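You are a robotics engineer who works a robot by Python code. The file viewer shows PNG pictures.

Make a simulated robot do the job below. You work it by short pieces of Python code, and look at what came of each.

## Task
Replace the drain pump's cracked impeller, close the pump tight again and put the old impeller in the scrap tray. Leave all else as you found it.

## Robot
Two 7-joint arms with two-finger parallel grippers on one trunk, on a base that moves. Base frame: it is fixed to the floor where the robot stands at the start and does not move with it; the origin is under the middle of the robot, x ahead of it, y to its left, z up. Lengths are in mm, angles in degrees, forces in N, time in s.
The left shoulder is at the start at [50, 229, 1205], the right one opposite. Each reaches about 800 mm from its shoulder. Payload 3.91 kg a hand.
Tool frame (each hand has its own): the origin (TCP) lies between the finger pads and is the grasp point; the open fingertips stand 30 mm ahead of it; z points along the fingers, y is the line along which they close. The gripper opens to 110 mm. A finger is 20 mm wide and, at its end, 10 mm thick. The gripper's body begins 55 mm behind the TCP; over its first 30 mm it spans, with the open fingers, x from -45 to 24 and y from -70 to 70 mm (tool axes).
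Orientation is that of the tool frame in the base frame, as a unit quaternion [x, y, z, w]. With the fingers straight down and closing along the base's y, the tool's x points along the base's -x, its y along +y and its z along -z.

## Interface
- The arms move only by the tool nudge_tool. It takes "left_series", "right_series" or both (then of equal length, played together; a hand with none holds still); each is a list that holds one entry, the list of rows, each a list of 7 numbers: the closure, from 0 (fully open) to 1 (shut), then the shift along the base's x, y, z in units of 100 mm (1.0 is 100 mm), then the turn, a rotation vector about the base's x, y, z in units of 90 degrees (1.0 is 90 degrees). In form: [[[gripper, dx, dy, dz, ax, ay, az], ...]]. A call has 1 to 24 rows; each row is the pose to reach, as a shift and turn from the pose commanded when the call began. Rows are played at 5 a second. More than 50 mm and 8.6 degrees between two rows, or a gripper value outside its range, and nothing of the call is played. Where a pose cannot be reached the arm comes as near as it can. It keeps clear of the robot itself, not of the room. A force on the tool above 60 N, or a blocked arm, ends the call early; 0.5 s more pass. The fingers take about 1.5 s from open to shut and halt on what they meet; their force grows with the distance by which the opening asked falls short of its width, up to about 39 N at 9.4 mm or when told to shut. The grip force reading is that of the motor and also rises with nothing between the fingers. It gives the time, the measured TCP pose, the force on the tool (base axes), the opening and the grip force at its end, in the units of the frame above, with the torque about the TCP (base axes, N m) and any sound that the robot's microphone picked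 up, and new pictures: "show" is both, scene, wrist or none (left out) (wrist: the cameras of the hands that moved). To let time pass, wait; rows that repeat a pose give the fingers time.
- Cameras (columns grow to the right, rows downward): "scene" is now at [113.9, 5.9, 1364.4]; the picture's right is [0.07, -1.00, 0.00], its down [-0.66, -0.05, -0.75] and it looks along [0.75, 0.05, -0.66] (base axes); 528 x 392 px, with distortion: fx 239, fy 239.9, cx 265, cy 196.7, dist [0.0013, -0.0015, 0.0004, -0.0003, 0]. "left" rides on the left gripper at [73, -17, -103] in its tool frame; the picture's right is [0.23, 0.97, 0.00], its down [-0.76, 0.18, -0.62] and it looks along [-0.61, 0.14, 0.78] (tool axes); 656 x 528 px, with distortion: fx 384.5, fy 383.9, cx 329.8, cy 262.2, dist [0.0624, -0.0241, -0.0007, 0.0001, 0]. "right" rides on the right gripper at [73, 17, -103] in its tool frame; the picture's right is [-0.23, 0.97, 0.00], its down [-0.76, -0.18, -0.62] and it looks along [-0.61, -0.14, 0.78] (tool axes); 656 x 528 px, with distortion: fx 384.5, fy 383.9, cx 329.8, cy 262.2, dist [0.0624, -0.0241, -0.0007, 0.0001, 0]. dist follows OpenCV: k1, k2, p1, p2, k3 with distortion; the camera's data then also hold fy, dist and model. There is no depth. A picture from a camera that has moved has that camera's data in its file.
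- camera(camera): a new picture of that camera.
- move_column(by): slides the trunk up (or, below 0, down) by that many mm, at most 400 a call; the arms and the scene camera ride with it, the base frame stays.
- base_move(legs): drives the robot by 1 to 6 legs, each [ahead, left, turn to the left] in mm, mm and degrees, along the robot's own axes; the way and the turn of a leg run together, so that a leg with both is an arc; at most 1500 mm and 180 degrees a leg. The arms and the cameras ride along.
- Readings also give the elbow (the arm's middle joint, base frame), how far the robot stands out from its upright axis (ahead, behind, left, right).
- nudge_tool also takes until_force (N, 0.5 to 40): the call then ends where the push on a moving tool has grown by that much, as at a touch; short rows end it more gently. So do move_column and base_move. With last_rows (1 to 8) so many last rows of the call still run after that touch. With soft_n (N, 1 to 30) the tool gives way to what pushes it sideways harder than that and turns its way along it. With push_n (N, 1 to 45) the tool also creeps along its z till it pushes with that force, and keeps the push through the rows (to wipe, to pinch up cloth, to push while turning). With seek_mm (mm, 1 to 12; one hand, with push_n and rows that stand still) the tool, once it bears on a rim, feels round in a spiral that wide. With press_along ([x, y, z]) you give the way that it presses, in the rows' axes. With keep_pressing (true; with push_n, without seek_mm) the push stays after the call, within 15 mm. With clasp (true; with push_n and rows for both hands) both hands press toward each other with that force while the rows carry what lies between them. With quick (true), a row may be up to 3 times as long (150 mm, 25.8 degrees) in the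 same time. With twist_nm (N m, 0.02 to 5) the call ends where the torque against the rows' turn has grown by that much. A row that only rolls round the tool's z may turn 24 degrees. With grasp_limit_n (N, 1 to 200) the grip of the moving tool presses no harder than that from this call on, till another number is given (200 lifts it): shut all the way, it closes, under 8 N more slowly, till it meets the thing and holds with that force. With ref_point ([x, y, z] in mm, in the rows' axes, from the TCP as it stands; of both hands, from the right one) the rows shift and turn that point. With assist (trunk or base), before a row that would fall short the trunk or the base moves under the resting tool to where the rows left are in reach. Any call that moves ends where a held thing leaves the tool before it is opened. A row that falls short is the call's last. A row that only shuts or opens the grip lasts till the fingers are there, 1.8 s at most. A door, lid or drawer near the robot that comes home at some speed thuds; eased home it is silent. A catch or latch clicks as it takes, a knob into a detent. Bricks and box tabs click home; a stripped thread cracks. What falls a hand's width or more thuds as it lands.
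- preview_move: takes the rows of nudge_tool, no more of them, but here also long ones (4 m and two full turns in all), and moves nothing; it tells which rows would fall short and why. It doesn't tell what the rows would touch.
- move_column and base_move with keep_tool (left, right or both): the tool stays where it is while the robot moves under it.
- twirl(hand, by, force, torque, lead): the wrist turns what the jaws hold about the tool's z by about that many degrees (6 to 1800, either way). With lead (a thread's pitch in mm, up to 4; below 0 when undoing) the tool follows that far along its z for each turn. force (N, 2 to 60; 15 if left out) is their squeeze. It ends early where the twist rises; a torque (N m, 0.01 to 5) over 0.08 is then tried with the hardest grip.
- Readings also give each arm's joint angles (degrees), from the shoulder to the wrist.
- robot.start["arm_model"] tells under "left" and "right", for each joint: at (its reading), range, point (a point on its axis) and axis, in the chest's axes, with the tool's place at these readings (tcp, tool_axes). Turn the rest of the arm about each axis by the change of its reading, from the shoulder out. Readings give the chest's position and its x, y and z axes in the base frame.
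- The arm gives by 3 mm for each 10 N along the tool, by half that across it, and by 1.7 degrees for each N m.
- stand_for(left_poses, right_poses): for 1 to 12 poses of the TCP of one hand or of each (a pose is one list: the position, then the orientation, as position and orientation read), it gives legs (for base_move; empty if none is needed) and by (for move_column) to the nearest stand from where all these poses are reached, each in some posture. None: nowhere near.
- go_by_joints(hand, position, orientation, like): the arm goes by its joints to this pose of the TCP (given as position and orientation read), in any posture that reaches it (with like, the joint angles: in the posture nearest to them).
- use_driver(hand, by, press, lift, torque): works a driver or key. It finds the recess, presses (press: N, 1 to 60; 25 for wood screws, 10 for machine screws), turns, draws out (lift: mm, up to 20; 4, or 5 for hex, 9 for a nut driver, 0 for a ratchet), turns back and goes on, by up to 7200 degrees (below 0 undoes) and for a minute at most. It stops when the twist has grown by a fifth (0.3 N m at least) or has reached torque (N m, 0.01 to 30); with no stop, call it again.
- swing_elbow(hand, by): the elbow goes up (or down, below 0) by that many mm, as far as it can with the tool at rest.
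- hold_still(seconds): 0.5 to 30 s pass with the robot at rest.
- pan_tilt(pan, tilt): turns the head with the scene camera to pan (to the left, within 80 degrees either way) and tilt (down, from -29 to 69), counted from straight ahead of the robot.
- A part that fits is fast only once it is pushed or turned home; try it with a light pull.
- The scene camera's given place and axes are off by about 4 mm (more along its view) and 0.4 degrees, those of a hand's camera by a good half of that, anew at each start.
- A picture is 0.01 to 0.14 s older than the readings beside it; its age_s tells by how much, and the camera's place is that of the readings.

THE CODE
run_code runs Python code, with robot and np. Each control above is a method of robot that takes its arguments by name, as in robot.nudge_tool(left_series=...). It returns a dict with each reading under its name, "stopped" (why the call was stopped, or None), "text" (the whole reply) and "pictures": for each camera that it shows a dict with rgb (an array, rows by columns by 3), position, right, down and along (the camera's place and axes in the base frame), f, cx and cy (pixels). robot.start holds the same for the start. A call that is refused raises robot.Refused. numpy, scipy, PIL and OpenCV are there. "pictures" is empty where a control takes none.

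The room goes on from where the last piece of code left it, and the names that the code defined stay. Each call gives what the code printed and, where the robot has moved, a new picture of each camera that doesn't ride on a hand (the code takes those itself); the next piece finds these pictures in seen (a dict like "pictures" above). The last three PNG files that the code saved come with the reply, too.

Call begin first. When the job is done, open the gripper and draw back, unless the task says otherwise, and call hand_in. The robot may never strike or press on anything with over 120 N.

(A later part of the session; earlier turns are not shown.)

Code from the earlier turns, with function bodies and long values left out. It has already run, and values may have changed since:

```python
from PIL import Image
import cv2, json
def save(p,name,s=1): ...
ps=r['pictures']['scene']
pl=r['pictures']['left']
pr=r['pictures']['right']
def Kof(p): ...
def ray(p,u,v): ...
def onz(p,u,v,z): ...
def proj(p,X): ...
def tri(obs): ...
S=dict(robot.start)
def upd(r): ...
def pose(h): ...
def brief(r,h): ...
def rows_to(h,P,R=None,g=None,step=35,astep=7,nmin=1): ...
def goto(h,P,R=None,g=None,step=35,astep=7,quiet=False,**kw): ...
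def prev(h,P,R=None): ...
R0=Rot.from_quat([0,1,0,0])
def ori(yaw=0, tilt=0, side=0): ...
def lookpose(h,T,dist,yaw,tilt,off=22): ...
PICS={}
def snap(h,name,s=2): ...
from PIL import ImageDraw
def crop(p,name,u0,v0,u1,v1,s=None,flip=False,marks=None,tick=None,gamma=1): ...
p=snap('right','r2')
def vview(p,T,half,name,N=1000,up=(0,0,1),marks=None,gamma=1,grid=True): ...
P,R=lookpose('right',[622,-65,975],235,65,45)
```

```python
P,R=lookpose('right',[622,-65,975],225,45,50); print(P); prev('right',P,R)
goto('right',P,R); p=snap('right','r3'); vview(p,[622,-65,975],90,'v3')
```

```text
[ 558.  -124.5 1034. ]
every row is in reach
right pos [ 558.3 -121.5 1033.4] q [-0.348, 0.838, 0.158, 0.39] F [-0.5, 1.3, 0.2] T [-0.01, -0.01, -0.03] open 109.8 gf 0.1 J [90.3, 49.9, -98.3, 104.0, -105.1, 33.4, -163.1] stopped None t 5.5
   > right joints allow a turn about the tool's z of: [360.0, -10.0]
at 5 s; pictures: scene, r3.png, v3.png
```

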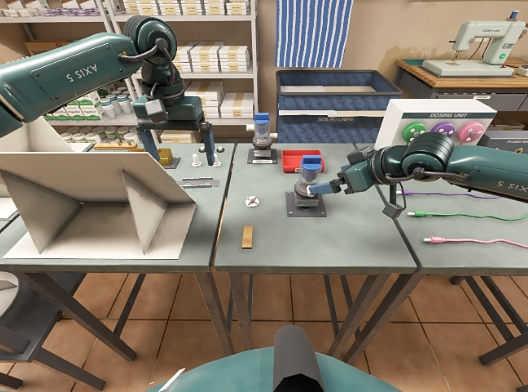

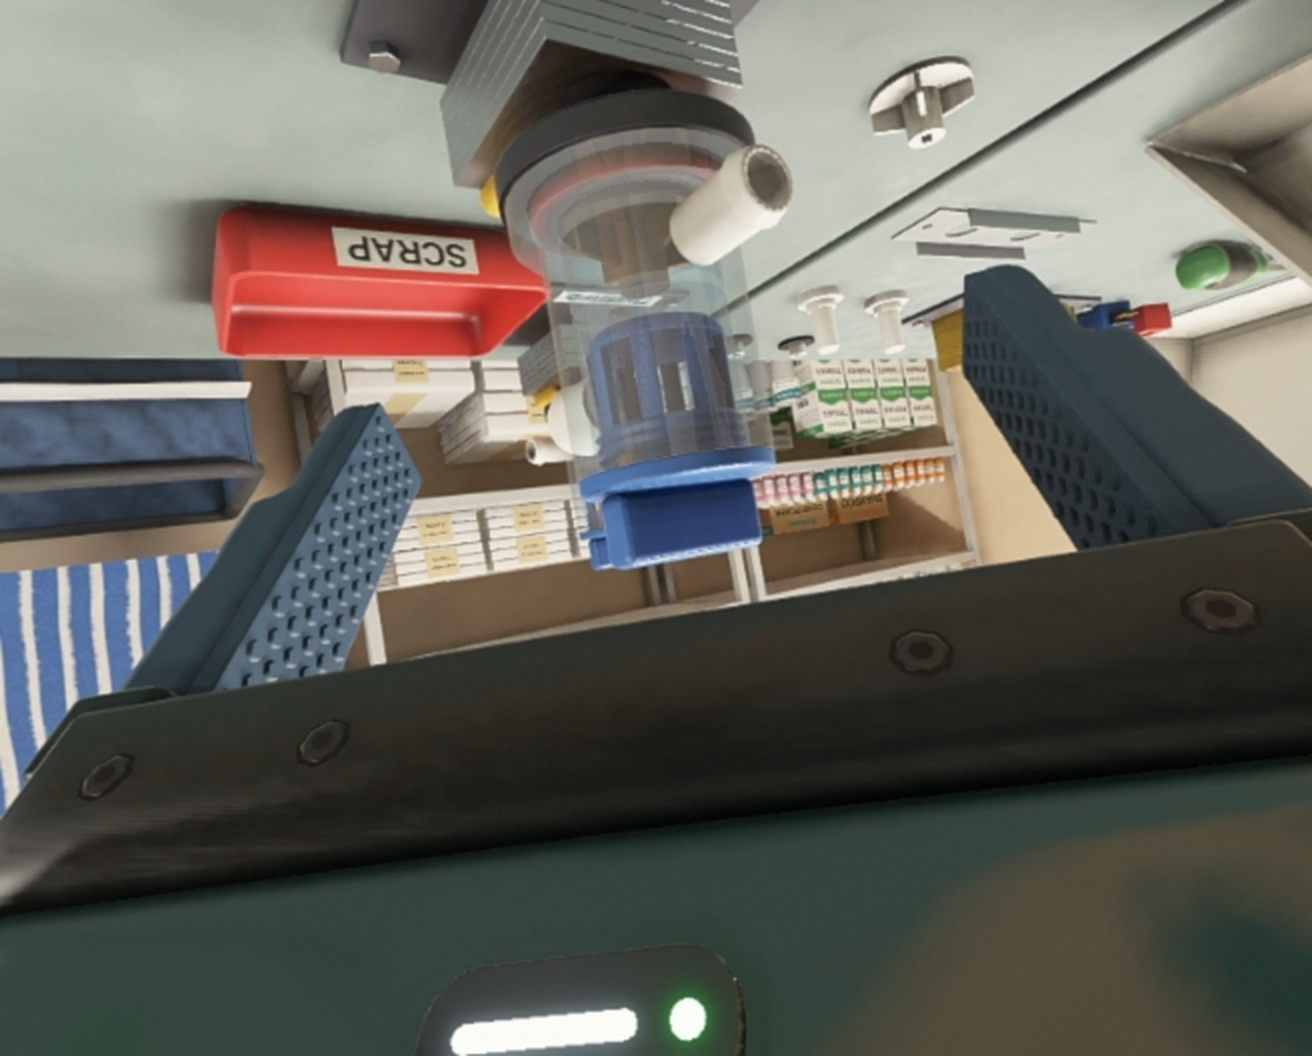

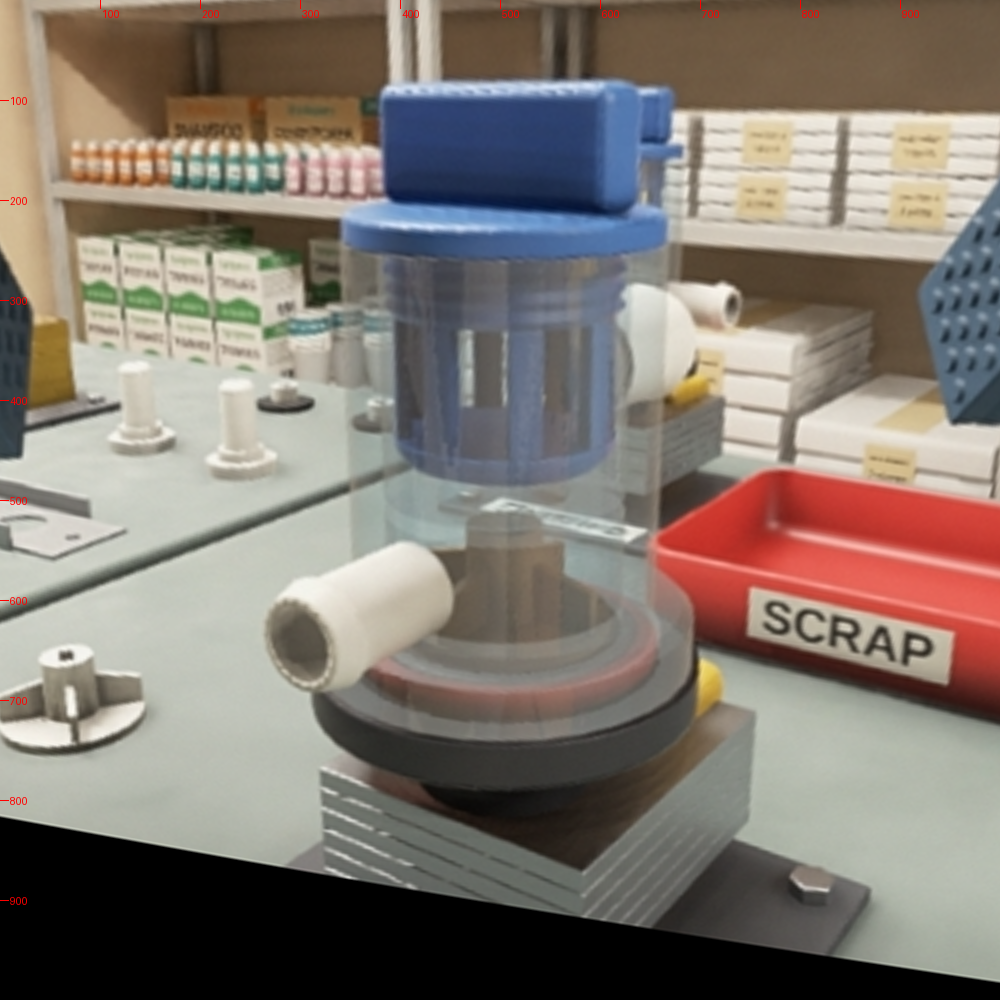

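```python
vview(PICS['r2'],[622,-65,975],90,'v2'); vview(PICS['r1'],[622,-65,975],100,'v1')
```

```text
at 5 s; pictures: v2.png, v1.png
```

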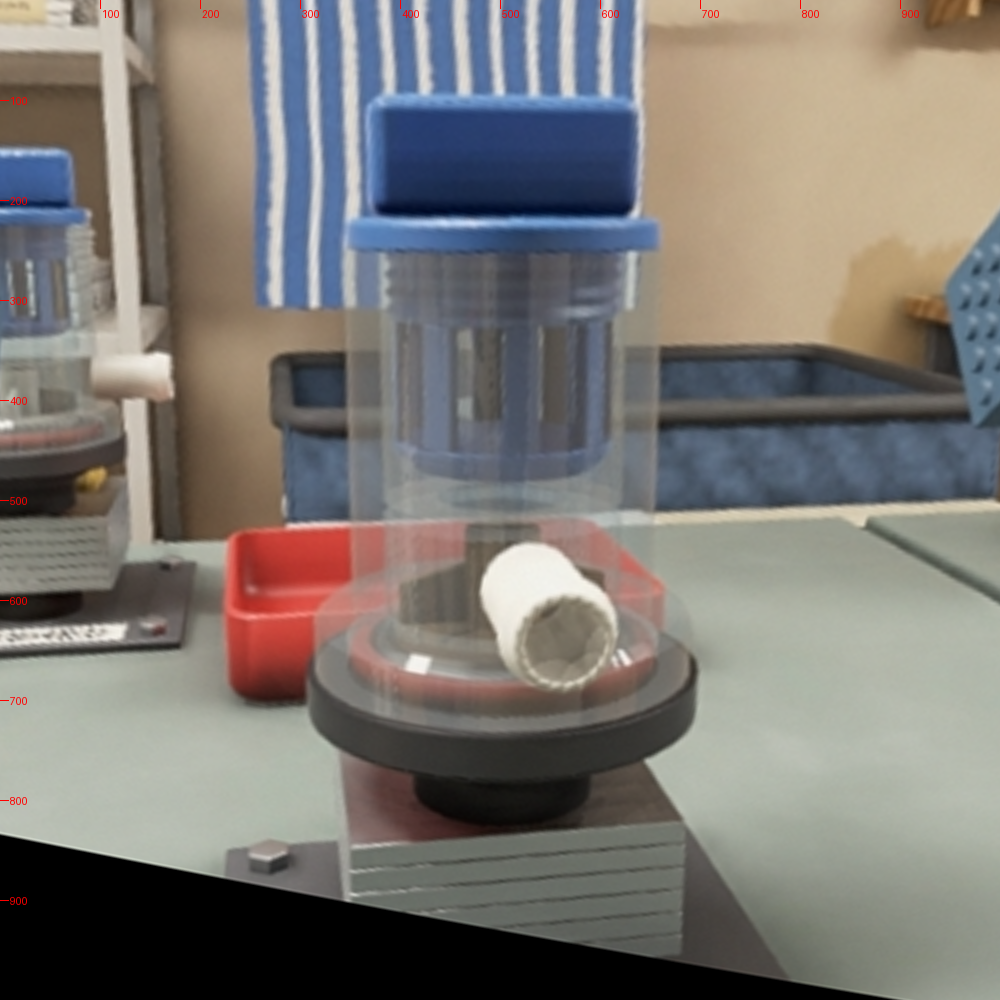

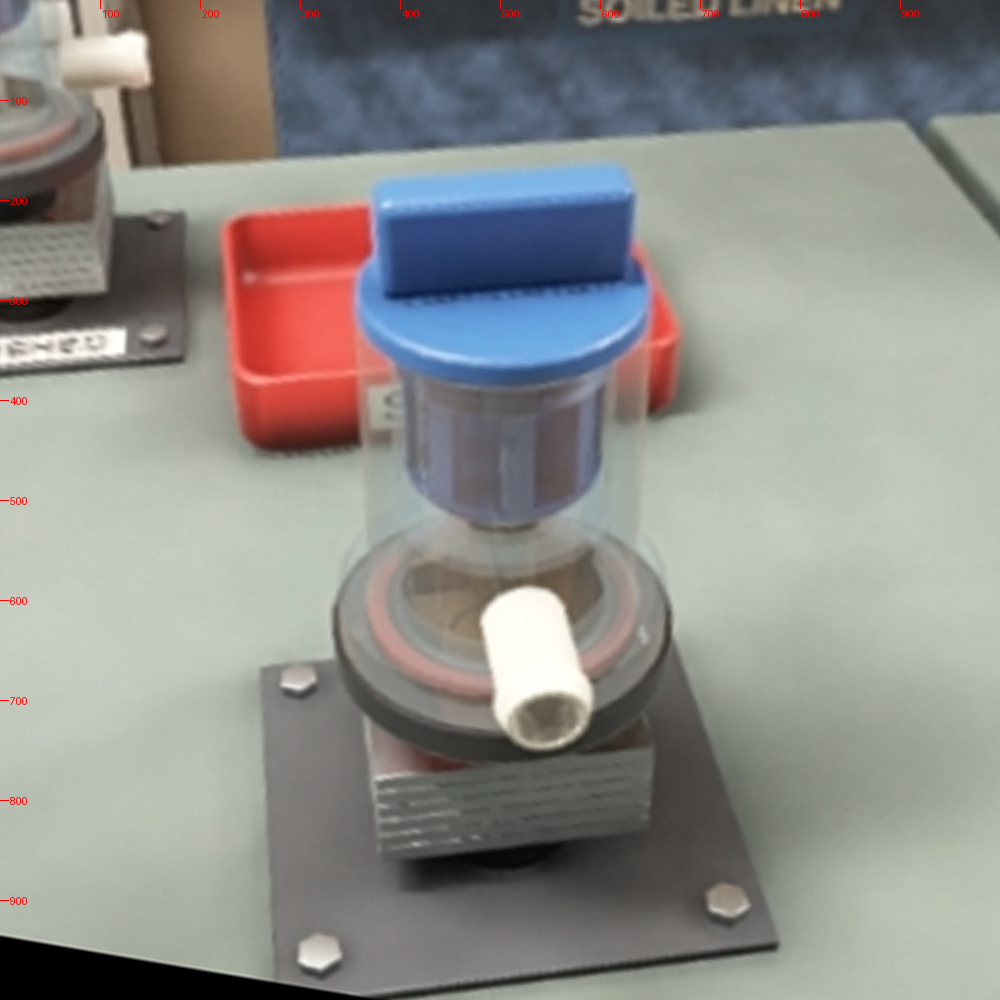

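```python
v1,v2,v3=PICS['v1'],PICS['v2'],PICS['v3']
print('board top corner',tri([(ps,445/3,466/3),(pl,1222/2,72/2)]))
print('board bottom corner',tri([(ps,590/3,616/3),(pl,697/2,350/2)]))
print('outlet mouth',tri([(v1,549,719),(v2,565,641),(v3,300,643)]))
print('bolt FL',tri([(v1,298,678),(v2,268,851)]))
print('new imp top',tri([(PICS['r1'],1035/2,63/2),(v3,67,655)]))
print('tray corner',tri([(v1,237,375),(v2,228,605),(v3,657,540)]))
print('tray corner far',tri([(v1,226,218),(v2,232,532),(v3,772,470)]))
def onaxis(p,u,v,c=(622,-65.5),r=0):
    o,d=ray(p,u,v); h=np.linalg.norm(d[:2]); D=np.linalg.norm(np.array(c)-o[:2]); return o+d*(D-r)/h
for n,(u,v,r) in dict(bartop=(503,100,6),capTop=(503,222,27),capBot=(503,250,27),filtbot=(503,478,20),hubtop=(503,524,0),flTop=(503,735,36),flBot=(503,778,36)).items(): print(n,onaxis(v2,u,v,r=r))
print(onaxis(v2,348,260),onaxis(v2,660,260),onaxis(v2,307,680),onaxis(v2,698,680))
print(onaxis(v3,346,260),onaxis(v3,665,260),onaxis(v3,312,680),onaxis(v3,698,680))
```

```text
board top corner (array([ 458. ,  237.6, 1142.9]), [4.11, 4.11])
board bottom corner (array([617.3, 250.1, 866.7]), [3.3, 3.3])
outlet mouth (array([569.4, -68.8, 966.4]), [0.21, 0.28, 0.46])
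bolt FL (array([669.6, -17.3, 883.8]), [0.09, 0.09])
new imp top (array([625.7,  91.5, 896.8]), [0.19, 0.19])
tray corner (array([782.3,   0.3, 906.3]), [2.04, 1.6, 1.43])
tray corner far (array([881.3,   8.4, 905.6]), [0.53, 0.67, 0.16])
bartop [ 616.   -64.9 1043.7]
capTop [ 595.2  -62.6 1024.4]
capBot [ 595.2  -62.6 1020.2]
filtbot [602.1 -63.4 983.2]
hubtop [622.  -65.5 970.5]
flTop [586.2 -61.7 945. ]
flBot [586.2 -61.7 937.6]
[ 623.3  -38.9 1017.6] [ 617.5  -92.2 1017.6] [623.1 -29.5 941.7] [ 615.4 -100.8  941.8]
[ 604.3  -46.  1018. ] [ 637.7  -87.9 1018. ] [597.6 -39.7 940.8] [642.3 -95.9 940.9]
at 5 s; pictures: none, as the robot has not moved
```

```python
for n,(u,v) in dict(tFL=(645,800),tFR=(1248,805),tBL=(712,434),strip=(742,715),strip0=(727,748),strip1=(760,683)).items(): print(n,onz(ps,u/3,v/3,877))
print('leg',onz(ps,740/3,1050/3,0), 'leg feet',onz(pr,850/2,20/2,0),onz(pr,578/2,115/2,0))
goto('right',[480,-160,1120],ori(10,25))
prev('left',[528,200,1230],R0)
r=robot.preview_move(left_series=[[[0,0,-.15,1.2,0,0,0],[0,-1.5,0,1.2,0,0,0],[0,-2.6,0.8,1.2,0,0,0],[0,-2.8,1.0,0.3,0,0,0]]]);print(r['text'])
```

```text
tFL [411.  142.4 877. ]
tFR [ 438.9 -319.3  877. ]
tBL [969.  178.1 877. ]
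strip [497.8  78.1 877. ]
strip0 [463.2  86.2 877. ]
strip1 [534.5  66.6 877. ]
leg [492.9 124.1   0. ] leg feet [441.2 126.2   0. ] [ 463.4 -258.4    0. ]
right pos [ 480.2 -163.7 1120.2] q [-0.084, 0.973, 0.017, 0.216] F [-0.6, -0.2, 0.0] T [0.01, -0.02, -0.02] open 109.8 gf 0.1 J [109.5, 47.1, -95.8, 113.9, -95.8, 78.9, -121.7] stopped None t 7.4
   > right joints allow a turn about the tool's z of: [290.0, -50.0]
every row is in reach
every row is in reach
at 7 s; pictures: scene
```

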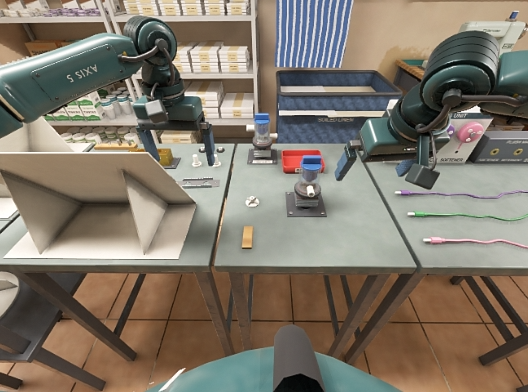

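```python
goto('left',[528,200,1240],R0); print(S['left_elbow'],S['chest position'])
goto('left',[380,215,1240],R0); print(S['left_elbow'],S['chest position'])
prev('left',[270,300,1230],R0)
```

```text
left pos [ 526.5  200.2 1241.2] q [-0.001, 1.0, 0.0, -0.001] F [-0.1, 0.2, 0.6] T [0.01, -0.01, 0.02] open 110.1 gf 0.0 J [118.2, 29.6, -94.5, 66.8, -70.7, 108.2, -140.6] stopped None t 8.7
   > left joints allow a turn about the tool's z of: [30.0, -330.0]
[296.6, 364.9, 1329.0] [-1.6, 0.8, 1200.8]
left pos [ 381.9  215.2 1238.2] q [-0.001, 1.0, 0.0, 0.001] F [-0.7, 0.6, 0.9] T [-0.01, 0.01, 0.02] open 110.1 gf 0.0 J [128.6, 49.5, -95.0, 105.3, -58.9, 106.4, -120.6] stopped None t 10.2
   > left joints allow a turn about the tool's z of: [50.0, -310.0]
[218.1, 453.3, 1332.8] [-0.2, -0.6, 1198.9]
every row is in reach
at 10 s; pictures: scene
```

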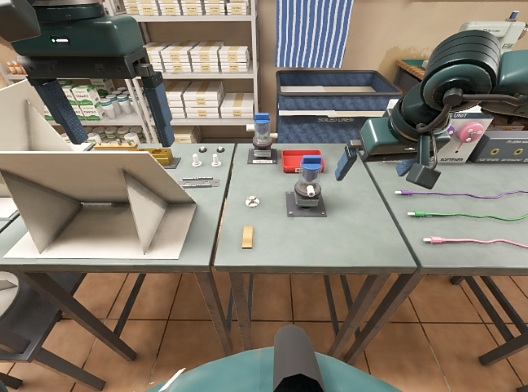

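```python
goto('left',[260,290,1230],R0); print(S['left_elbow'],S['chest position'],S['stands out'])
r=upd(robot.pan_tilt(pan=35,tilt=69)); save(r['pictures']['scene'],'a.png',2); pd=r['pictures']['scene']
r=upd(robot.pan_tilt(pan=0,tilt=45))
```

```text
left pos [ 259.6  291.1 1229.3] q [-0.001, 1.0, 0.0, 0.001] F [-0.3, -0.1, 0.2] T [0.03, 0.0, 0.01] open 110.1 gf 0.1 J [135.8, 73.3, -89.5, 126.9, -50.1, 115.3, -116.9] stopped None t 11.6
   > left joints allow a turn about the tool's z of: [50.0, -290.0]
[126.8, 520.8, 1281.1] [0.2, -0.2, 1200.9] [512.0, 295.0, 582.0, 504.0]
at 14 s; pictures: scene, a.png
```

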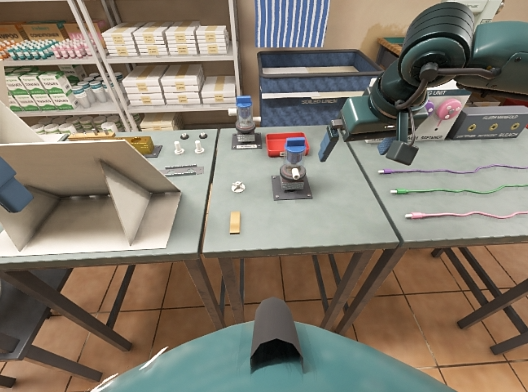

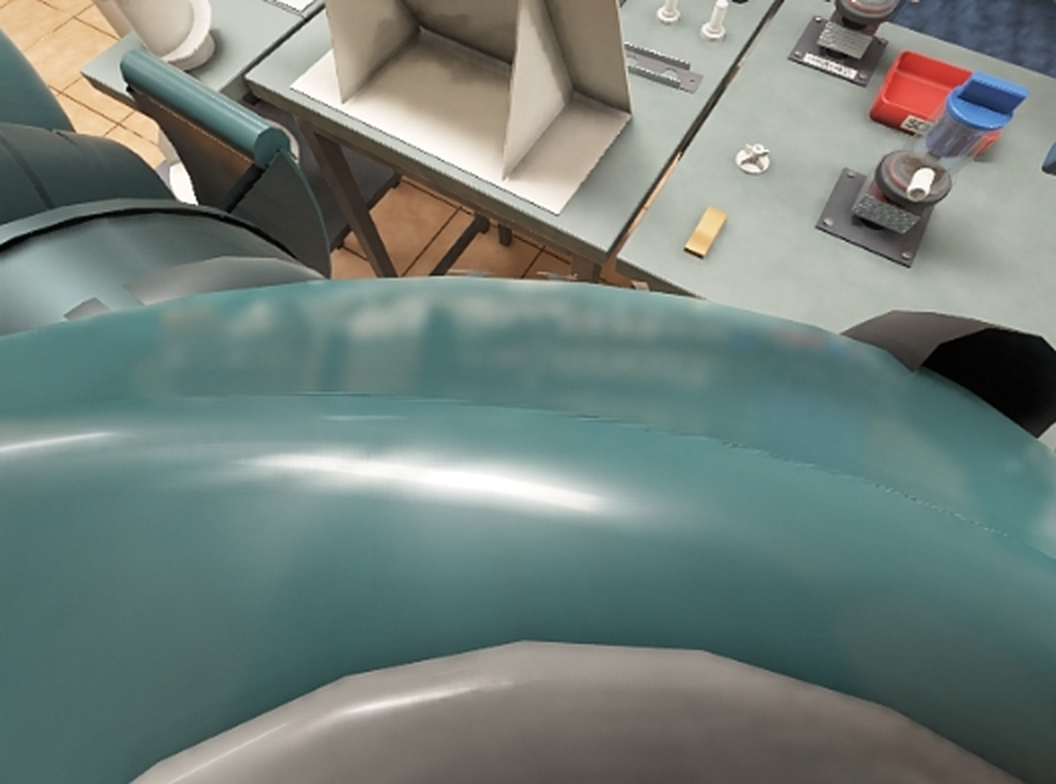

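```python
print('chair seat',onz(ps,255/3,835/3,450),onz(ps,95/3,1085/3,450),'chair foot',onz(ps,305/3,1160/3,0),'table foot',onz(ps,400/3,1075/3,0))
snap('left','l2',1.5)
```

```text
chair seat [579.9 789.3 450. ] [286.4 777.4 450. ] chair foot [302.8 762.7   0. ] table foot [419.3 671.9   0. ]
at 14 s; pictures: l2.png
```

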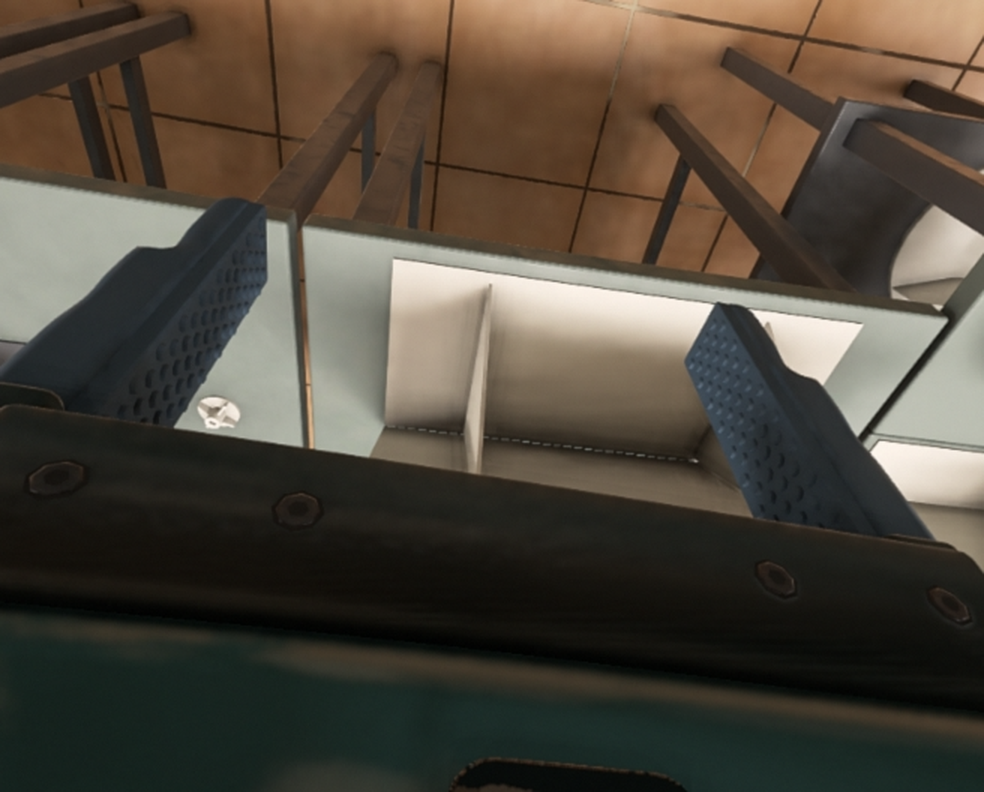

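```python
r=upd(robot.base_move(legs=[[75,100,0]])); print(r['text'])
```

```text
time: 16.2
left_position: [335.9, 390.1, 1229.6]
left_orientation: [0.004, 1.0, 0.0, 0.001]
left_wrist_force: [-0.4, 0.3, -0.1]
left_ft_torque: [-0.01, 0.0, 0.02]
left_opening: 110.1
left_grasp_force: 0.1
left_joint angles: [135.7, 73.2, -89.5, 126.8, -50.1, 115.4, -117.4]
left_elbow: [202.4, 621.9, 1281.6]
right_position: [555.2, -62.2, 1119.4]
right_orientation: [-0.084, 0.972, 0.018, 0.217]
right_wrist_force: [-0.8, 0.2, -0.8]
right_ft_torque: [0.0, -0.01, 0.0]
right_opening: 109.8
right_grasp_force: 0.0
right_joint angles: [109.4, 47.2, -95.9, 114.0, -95.9, 78.8, -121.8]
right_elbow: [338.5, -342.6, 1273.3]
trunk travel left (down, up): [-421.0, 82.0]
robot x, y, heading: [74.0, 97.3, 0.0]
stands out: [512.0, 295.0, 582.0, 504.0]
chest position: [75.9, 100.5, 1200.5]
chest axes: [[1.0, -0.0023, -0.0002], [0.0023, 1.0, -0.0004], [0.0002, 0.0004, 1.0]]
head pan, tilt: [0.1, 45.0]
at 16 s; pictures: scene
```

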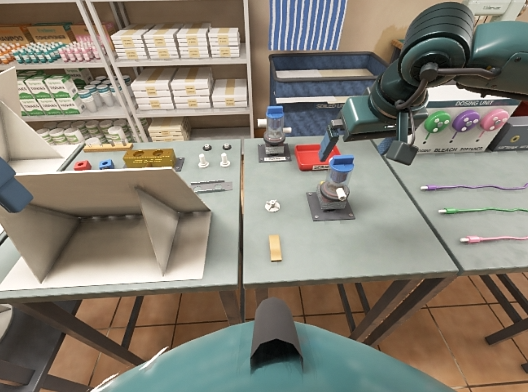

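```python
goto('right',[560,-65,1150],ori(0,0))
for yaw,tilt,d in[(-90,30,260),(-110,25,260),(-130,15,280),(-180,0,280)]:
    P,R=lookpose('right',[622,-65,965],d,yaw,tilt); print(yaw,tilt,P); prev('right',P,R)
```

```text
right pos [ 558.8  -64.5 1150. ] q [0.002, 1.0, 0.0, 0.002] F [0.6, 0.9, 0.3] T [0.01, 0.01, -0.01] open 109.8 gf 0.1 J [110.6, 35.9, -94.0, 89.9, -73.4, 98.1, -125.4] stopped None t 17.5
   > right joints allow a turn about the tool's z of: [310.0, -40.0]
-90 30 [ 628.3   24.3 1071.7]
every row is in reach
-110 25 [ 655.2    7.7 1079.1]
every row is in reach
-130 15 [ 673.6  -16.1 1107.1]
every row is in reach
-180 0 [ 653.5  -73.1 1120.6]
every row is in reach
at 17 s; pictures: scene
```

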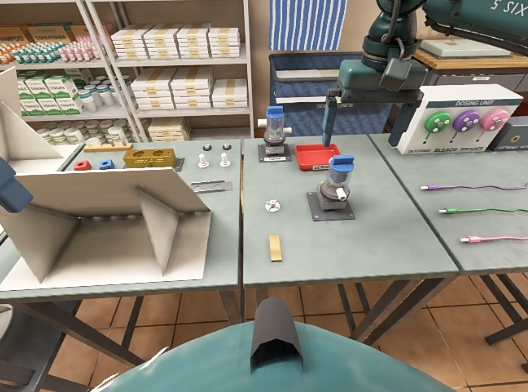

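```python
goto('right',[640,0,1140],ori(-110,10),quiet=True)
P,R=lookpose('right',[622,-65,965],250,-110,30); print(P); prev('right',P,R)
goto('right',P,R); p=snap('right','r4'); vview(p,[622,-65,965],100,'v4');
```

```text
[ 655.     9.7 1065.6]
every row is in reach
right pos [ 659.6    9.7 1066.3] q [0.791, 0.555, -0.212, 0.145] F [-0.1, 0.4, -0.3] T [-0.01, -0.03, 0.01] open 109.8 gf 0.0 J [95.8, -17.2, -118.4, 11.0, -80.7, 111.5, -47.6] stopped None t 22.2
   > right joints allow a turn about the tool's z of: [220.0, -120.0]
at 22 s; pictures: scene, r4.png, v4.png
```

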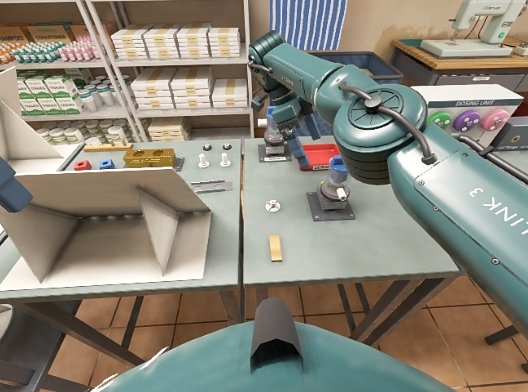

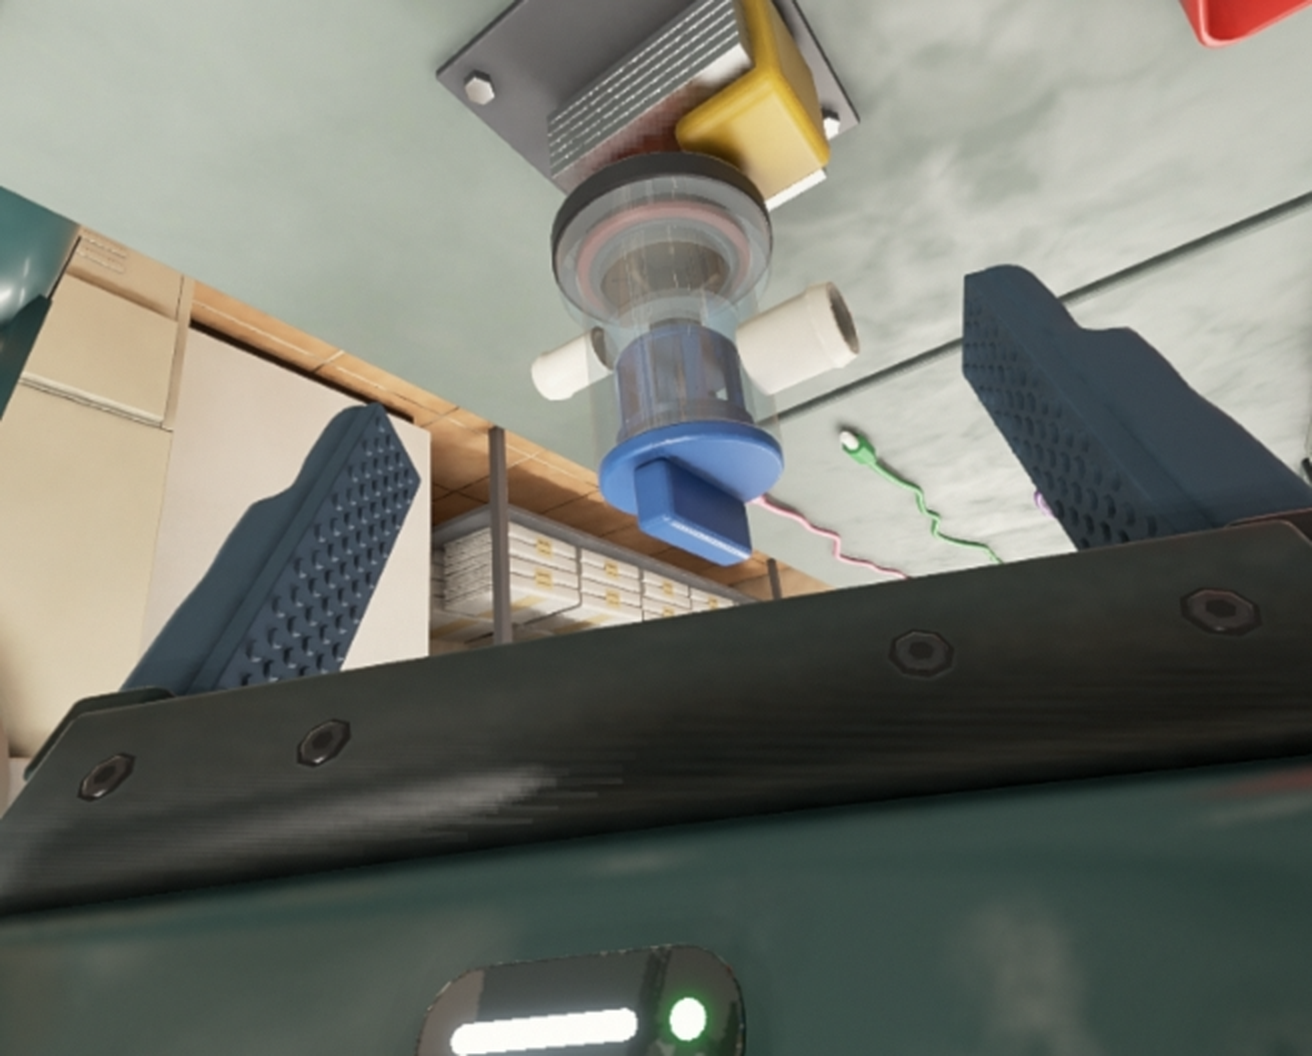

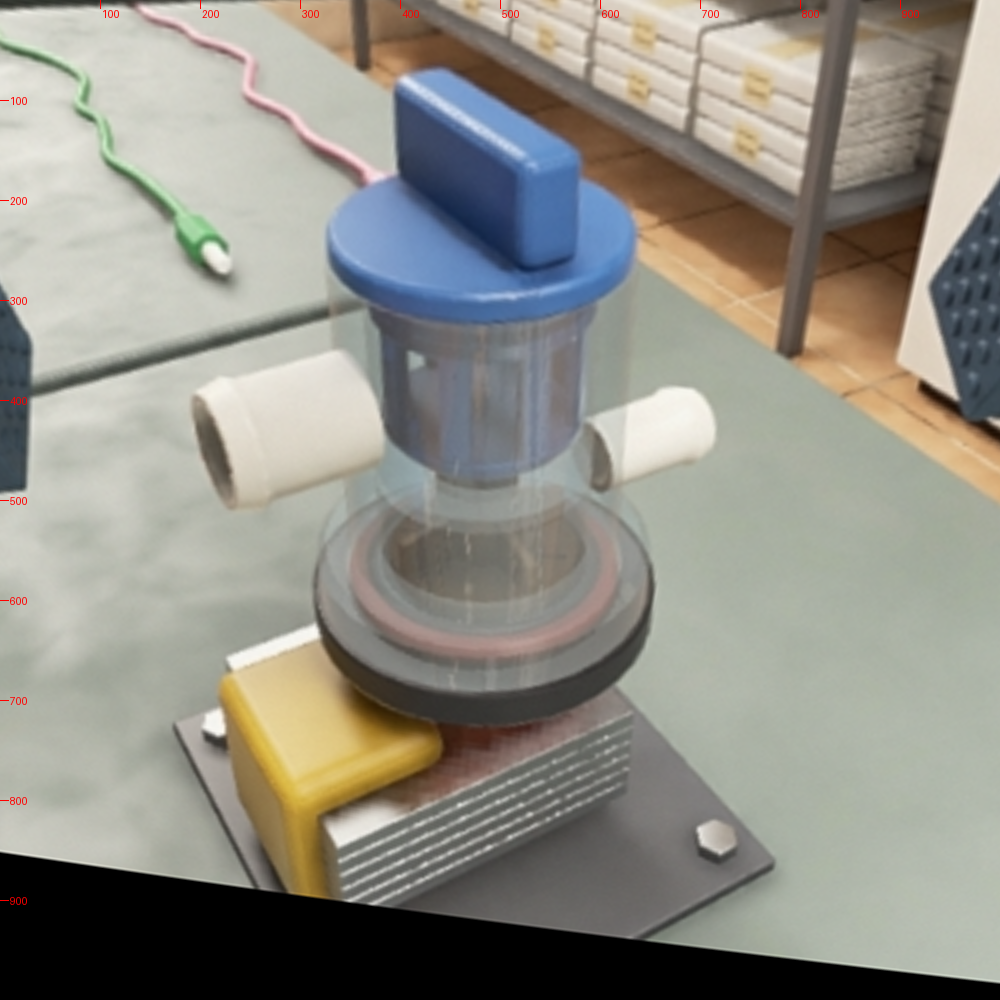

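```python
goto('right',[610,30,1120],ori(-40,0),quiet=True)
P,R=lookpose('right',[626,91,890],190,0,0,off=22); print(P); prev('right',[P[0],P[1],1120],R)
goto('right',[P[0],P[1],1120],R); prev('right',P,R)
```

```text
[628.1  91.  962.5]
every row is in reach
right pos [ 629.    90.2 1118.6] q [-0.002, 1.0, 0.001, 0.002] F [0.6, -0.2, -0.1] T [0.0, -0.03, 0.02] open 109.8 gf 0.0 J [104.8, 3.9, -95.4, 55.0, -75.5, 94.8, -129.3] stopped None t 26.6
   > right joints allow a turn about the tool's z of: [310.0, -40.0]
every row is in reach
at 27 s; pictures: scene
```

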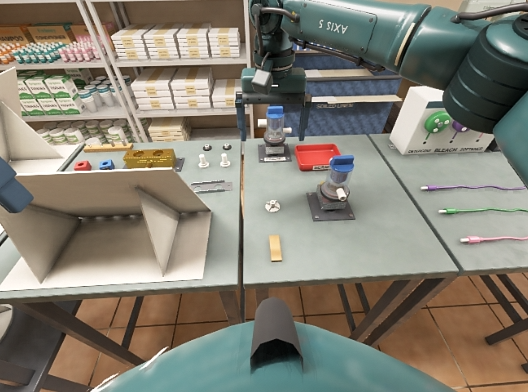

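```python
goto('right',P,R); p=snap('right','r5'); vview(p,[626,91,890],35,'v5'); print(S['right_elbow'],S['chest position'])
```

```text
right pos [628.6  90.1 965. ] q [0.0, 1.0, 0.0, -0.003] F [-0.2, 0.4, -0.3] T [0.02, 0.01, 0.0] open 109.8 gf 0.0 J [91.8, 4.3, -103.1, 58.2, -81.2, 80.2, -127.3] stopped None t 28.1
   > right joints allow a turn about the tool's z of: [300.0, -40.0]
[434.4, -130.6, 1203.9] [74.5, 101.1, 1198.0]
at 28 s; pictures: scene, r5.png, v5.png
```

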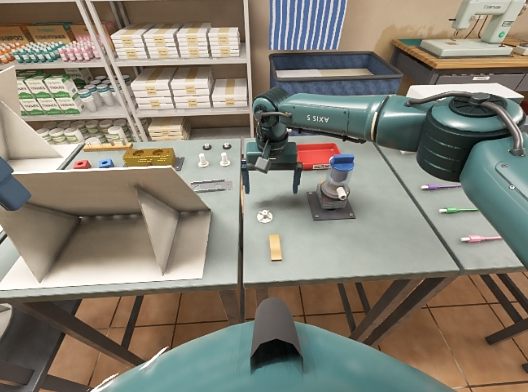

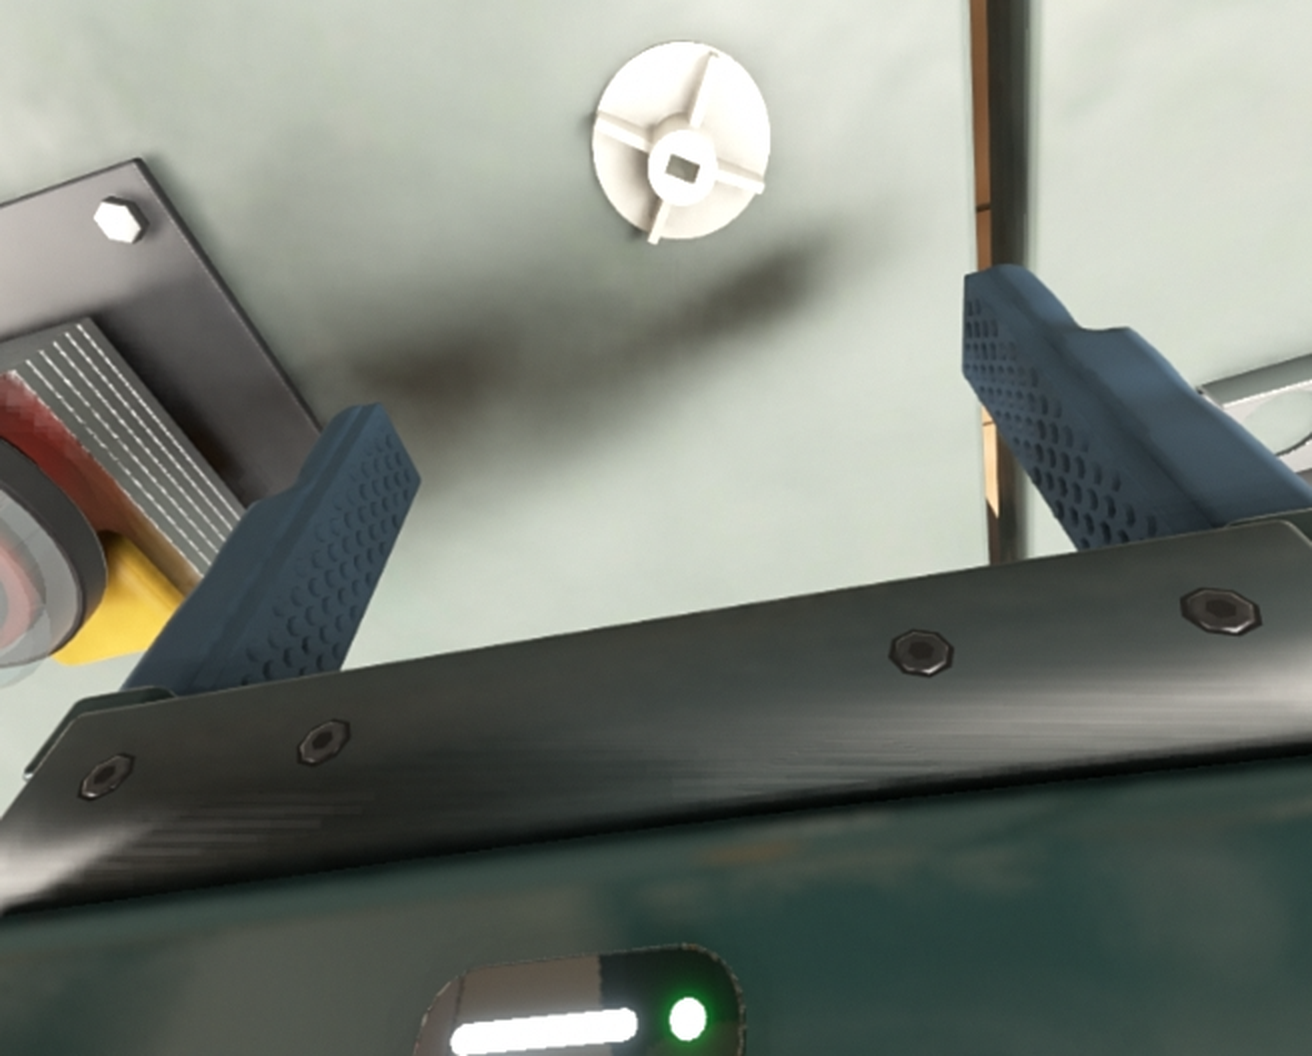

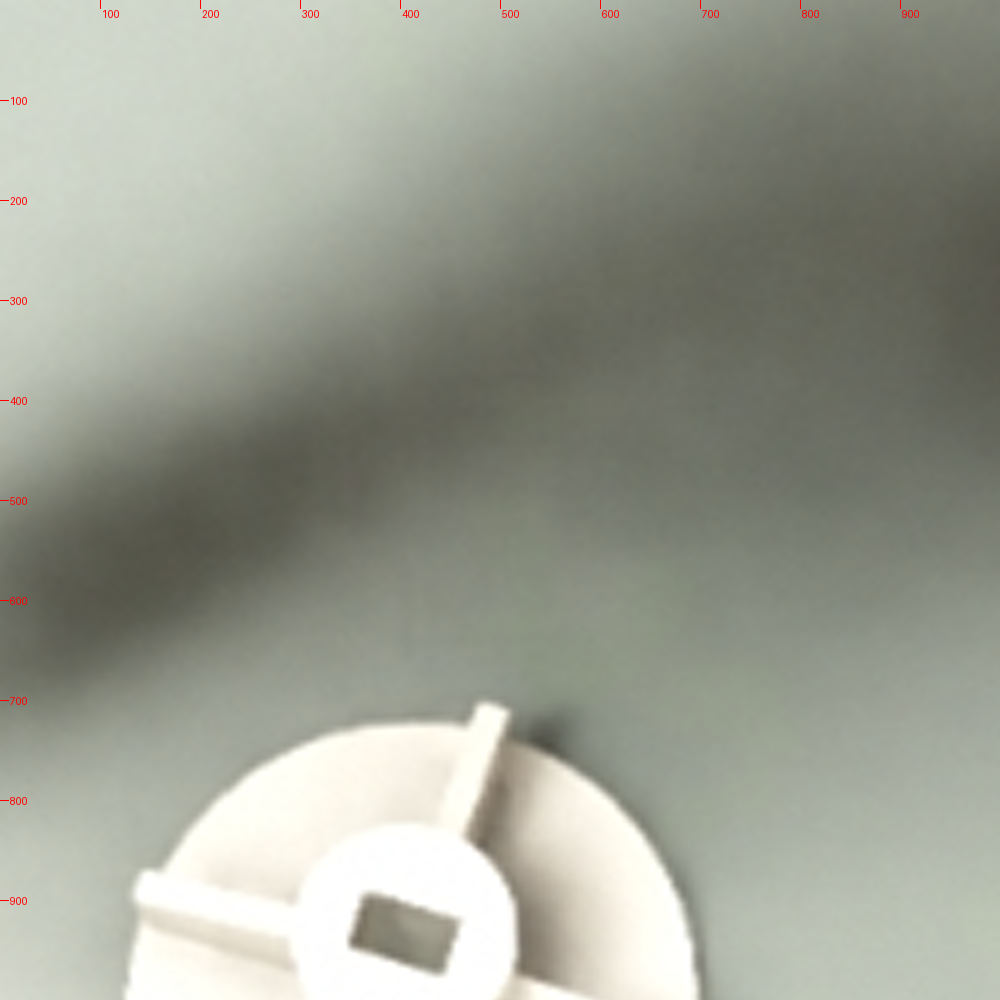

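```python
def ortho(p,C,half,name,N=1000,gamma=1,marks=None):
    # top view on plane z=C[2]; up=+x, left=+y
    s=2*half/N; uu,vv=np.meshgrid(np.arange(N),np.arange(N))
    X=np.stack([C[0]-(vv-N/2)*s,C[1]-(uu-N/2)*s,np.full(uu.shape,float(C[2]))],-1)-p['position']
    x=X@p['right'];y=X@p['down'];z=X@p['along'];x=x/z;y=y/z
    k1,k2,p1,p2,k3=p['dist'];r2=x*x+y*y;k=1+k1*r2+k2*r2*r2
    xd=x*k+2*p1*x*y+p2*(r2+2*x*x);yd=y*k+p1*(r2+2*y*y)+2*p2*x*y
    src=p['rgb']
    if gamma!=1: src=(255*(src/255.)**gamma).astype(np.uint8)
    im=cv2.remap(src,(xd*p['f']+p['cx']).astype(np.float32),(yd*p['fy']+p['cy']).astype(np.float32),cv2.INTER_CUBIC)
    if name:
        I=Image.fromarray(im); dr=ImageDraw.Draw(I); t=5 if half<=40 else 10 if half<=100 else 50
        for yv in range(int((C[1]-half)//t+1)*t,int(C[1]+half),t):
            u=N/2-(yv-C[1])/s; dr.line([(u,0),(u,10)],fill='red');dr.text((u+2,10),str(yv),fill='red')
        for xv in range(int((C[0]-half)//t+1)*t,int(C[0]+half),t):
            v=N/2-(xv-C[0])/s; dr.line([(0,v),(10,v)],fill='red');dr.text((12,v-5),str(xv),fill='red')
        if marks is not None:
            for m in marks:
                u=N/2-(m[1]-C[1])/s;v=N/2-(m[0]-C[0])/s; dr.ellipse([u-1.5,v-1.5,u+1.5,v+1.5],fill='lime')
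        I.save(name+'.png')
    return im
print(onz(p,682/2,168/2,897))
goto('right',[575,96,960],ori(0,0),quiet=True)
goto('right',[575,96,960],ori(0,15)); p=snap('right','r6'); c=onz(PICS['r5'],682/2,168/2,897); vview(p,c-[0,0,8],30,'v6',gamma=2); vview(PICS['r5'],c-[0,0,8],30,'v5',gamma=2);
```

```text
[596.4 105.7 897. ]
right pos [574.5  95.4 960.7] q [-0.003, 0.992, 0.0, 0.129] F [0.6, -0.3, -0.2] T [0.01, 0.0, -0.01] open 109.8 gf 0.1 J [96.8, 12.6, -108.3, 89.3, -98.2, 69.9, -101.1] stopped None t 30.3
   > right joints allow a turn about the tool's z of: [280.0, -70.0]
at 30 s; pictures: scene, r6.png, v6.png, v5.png
```

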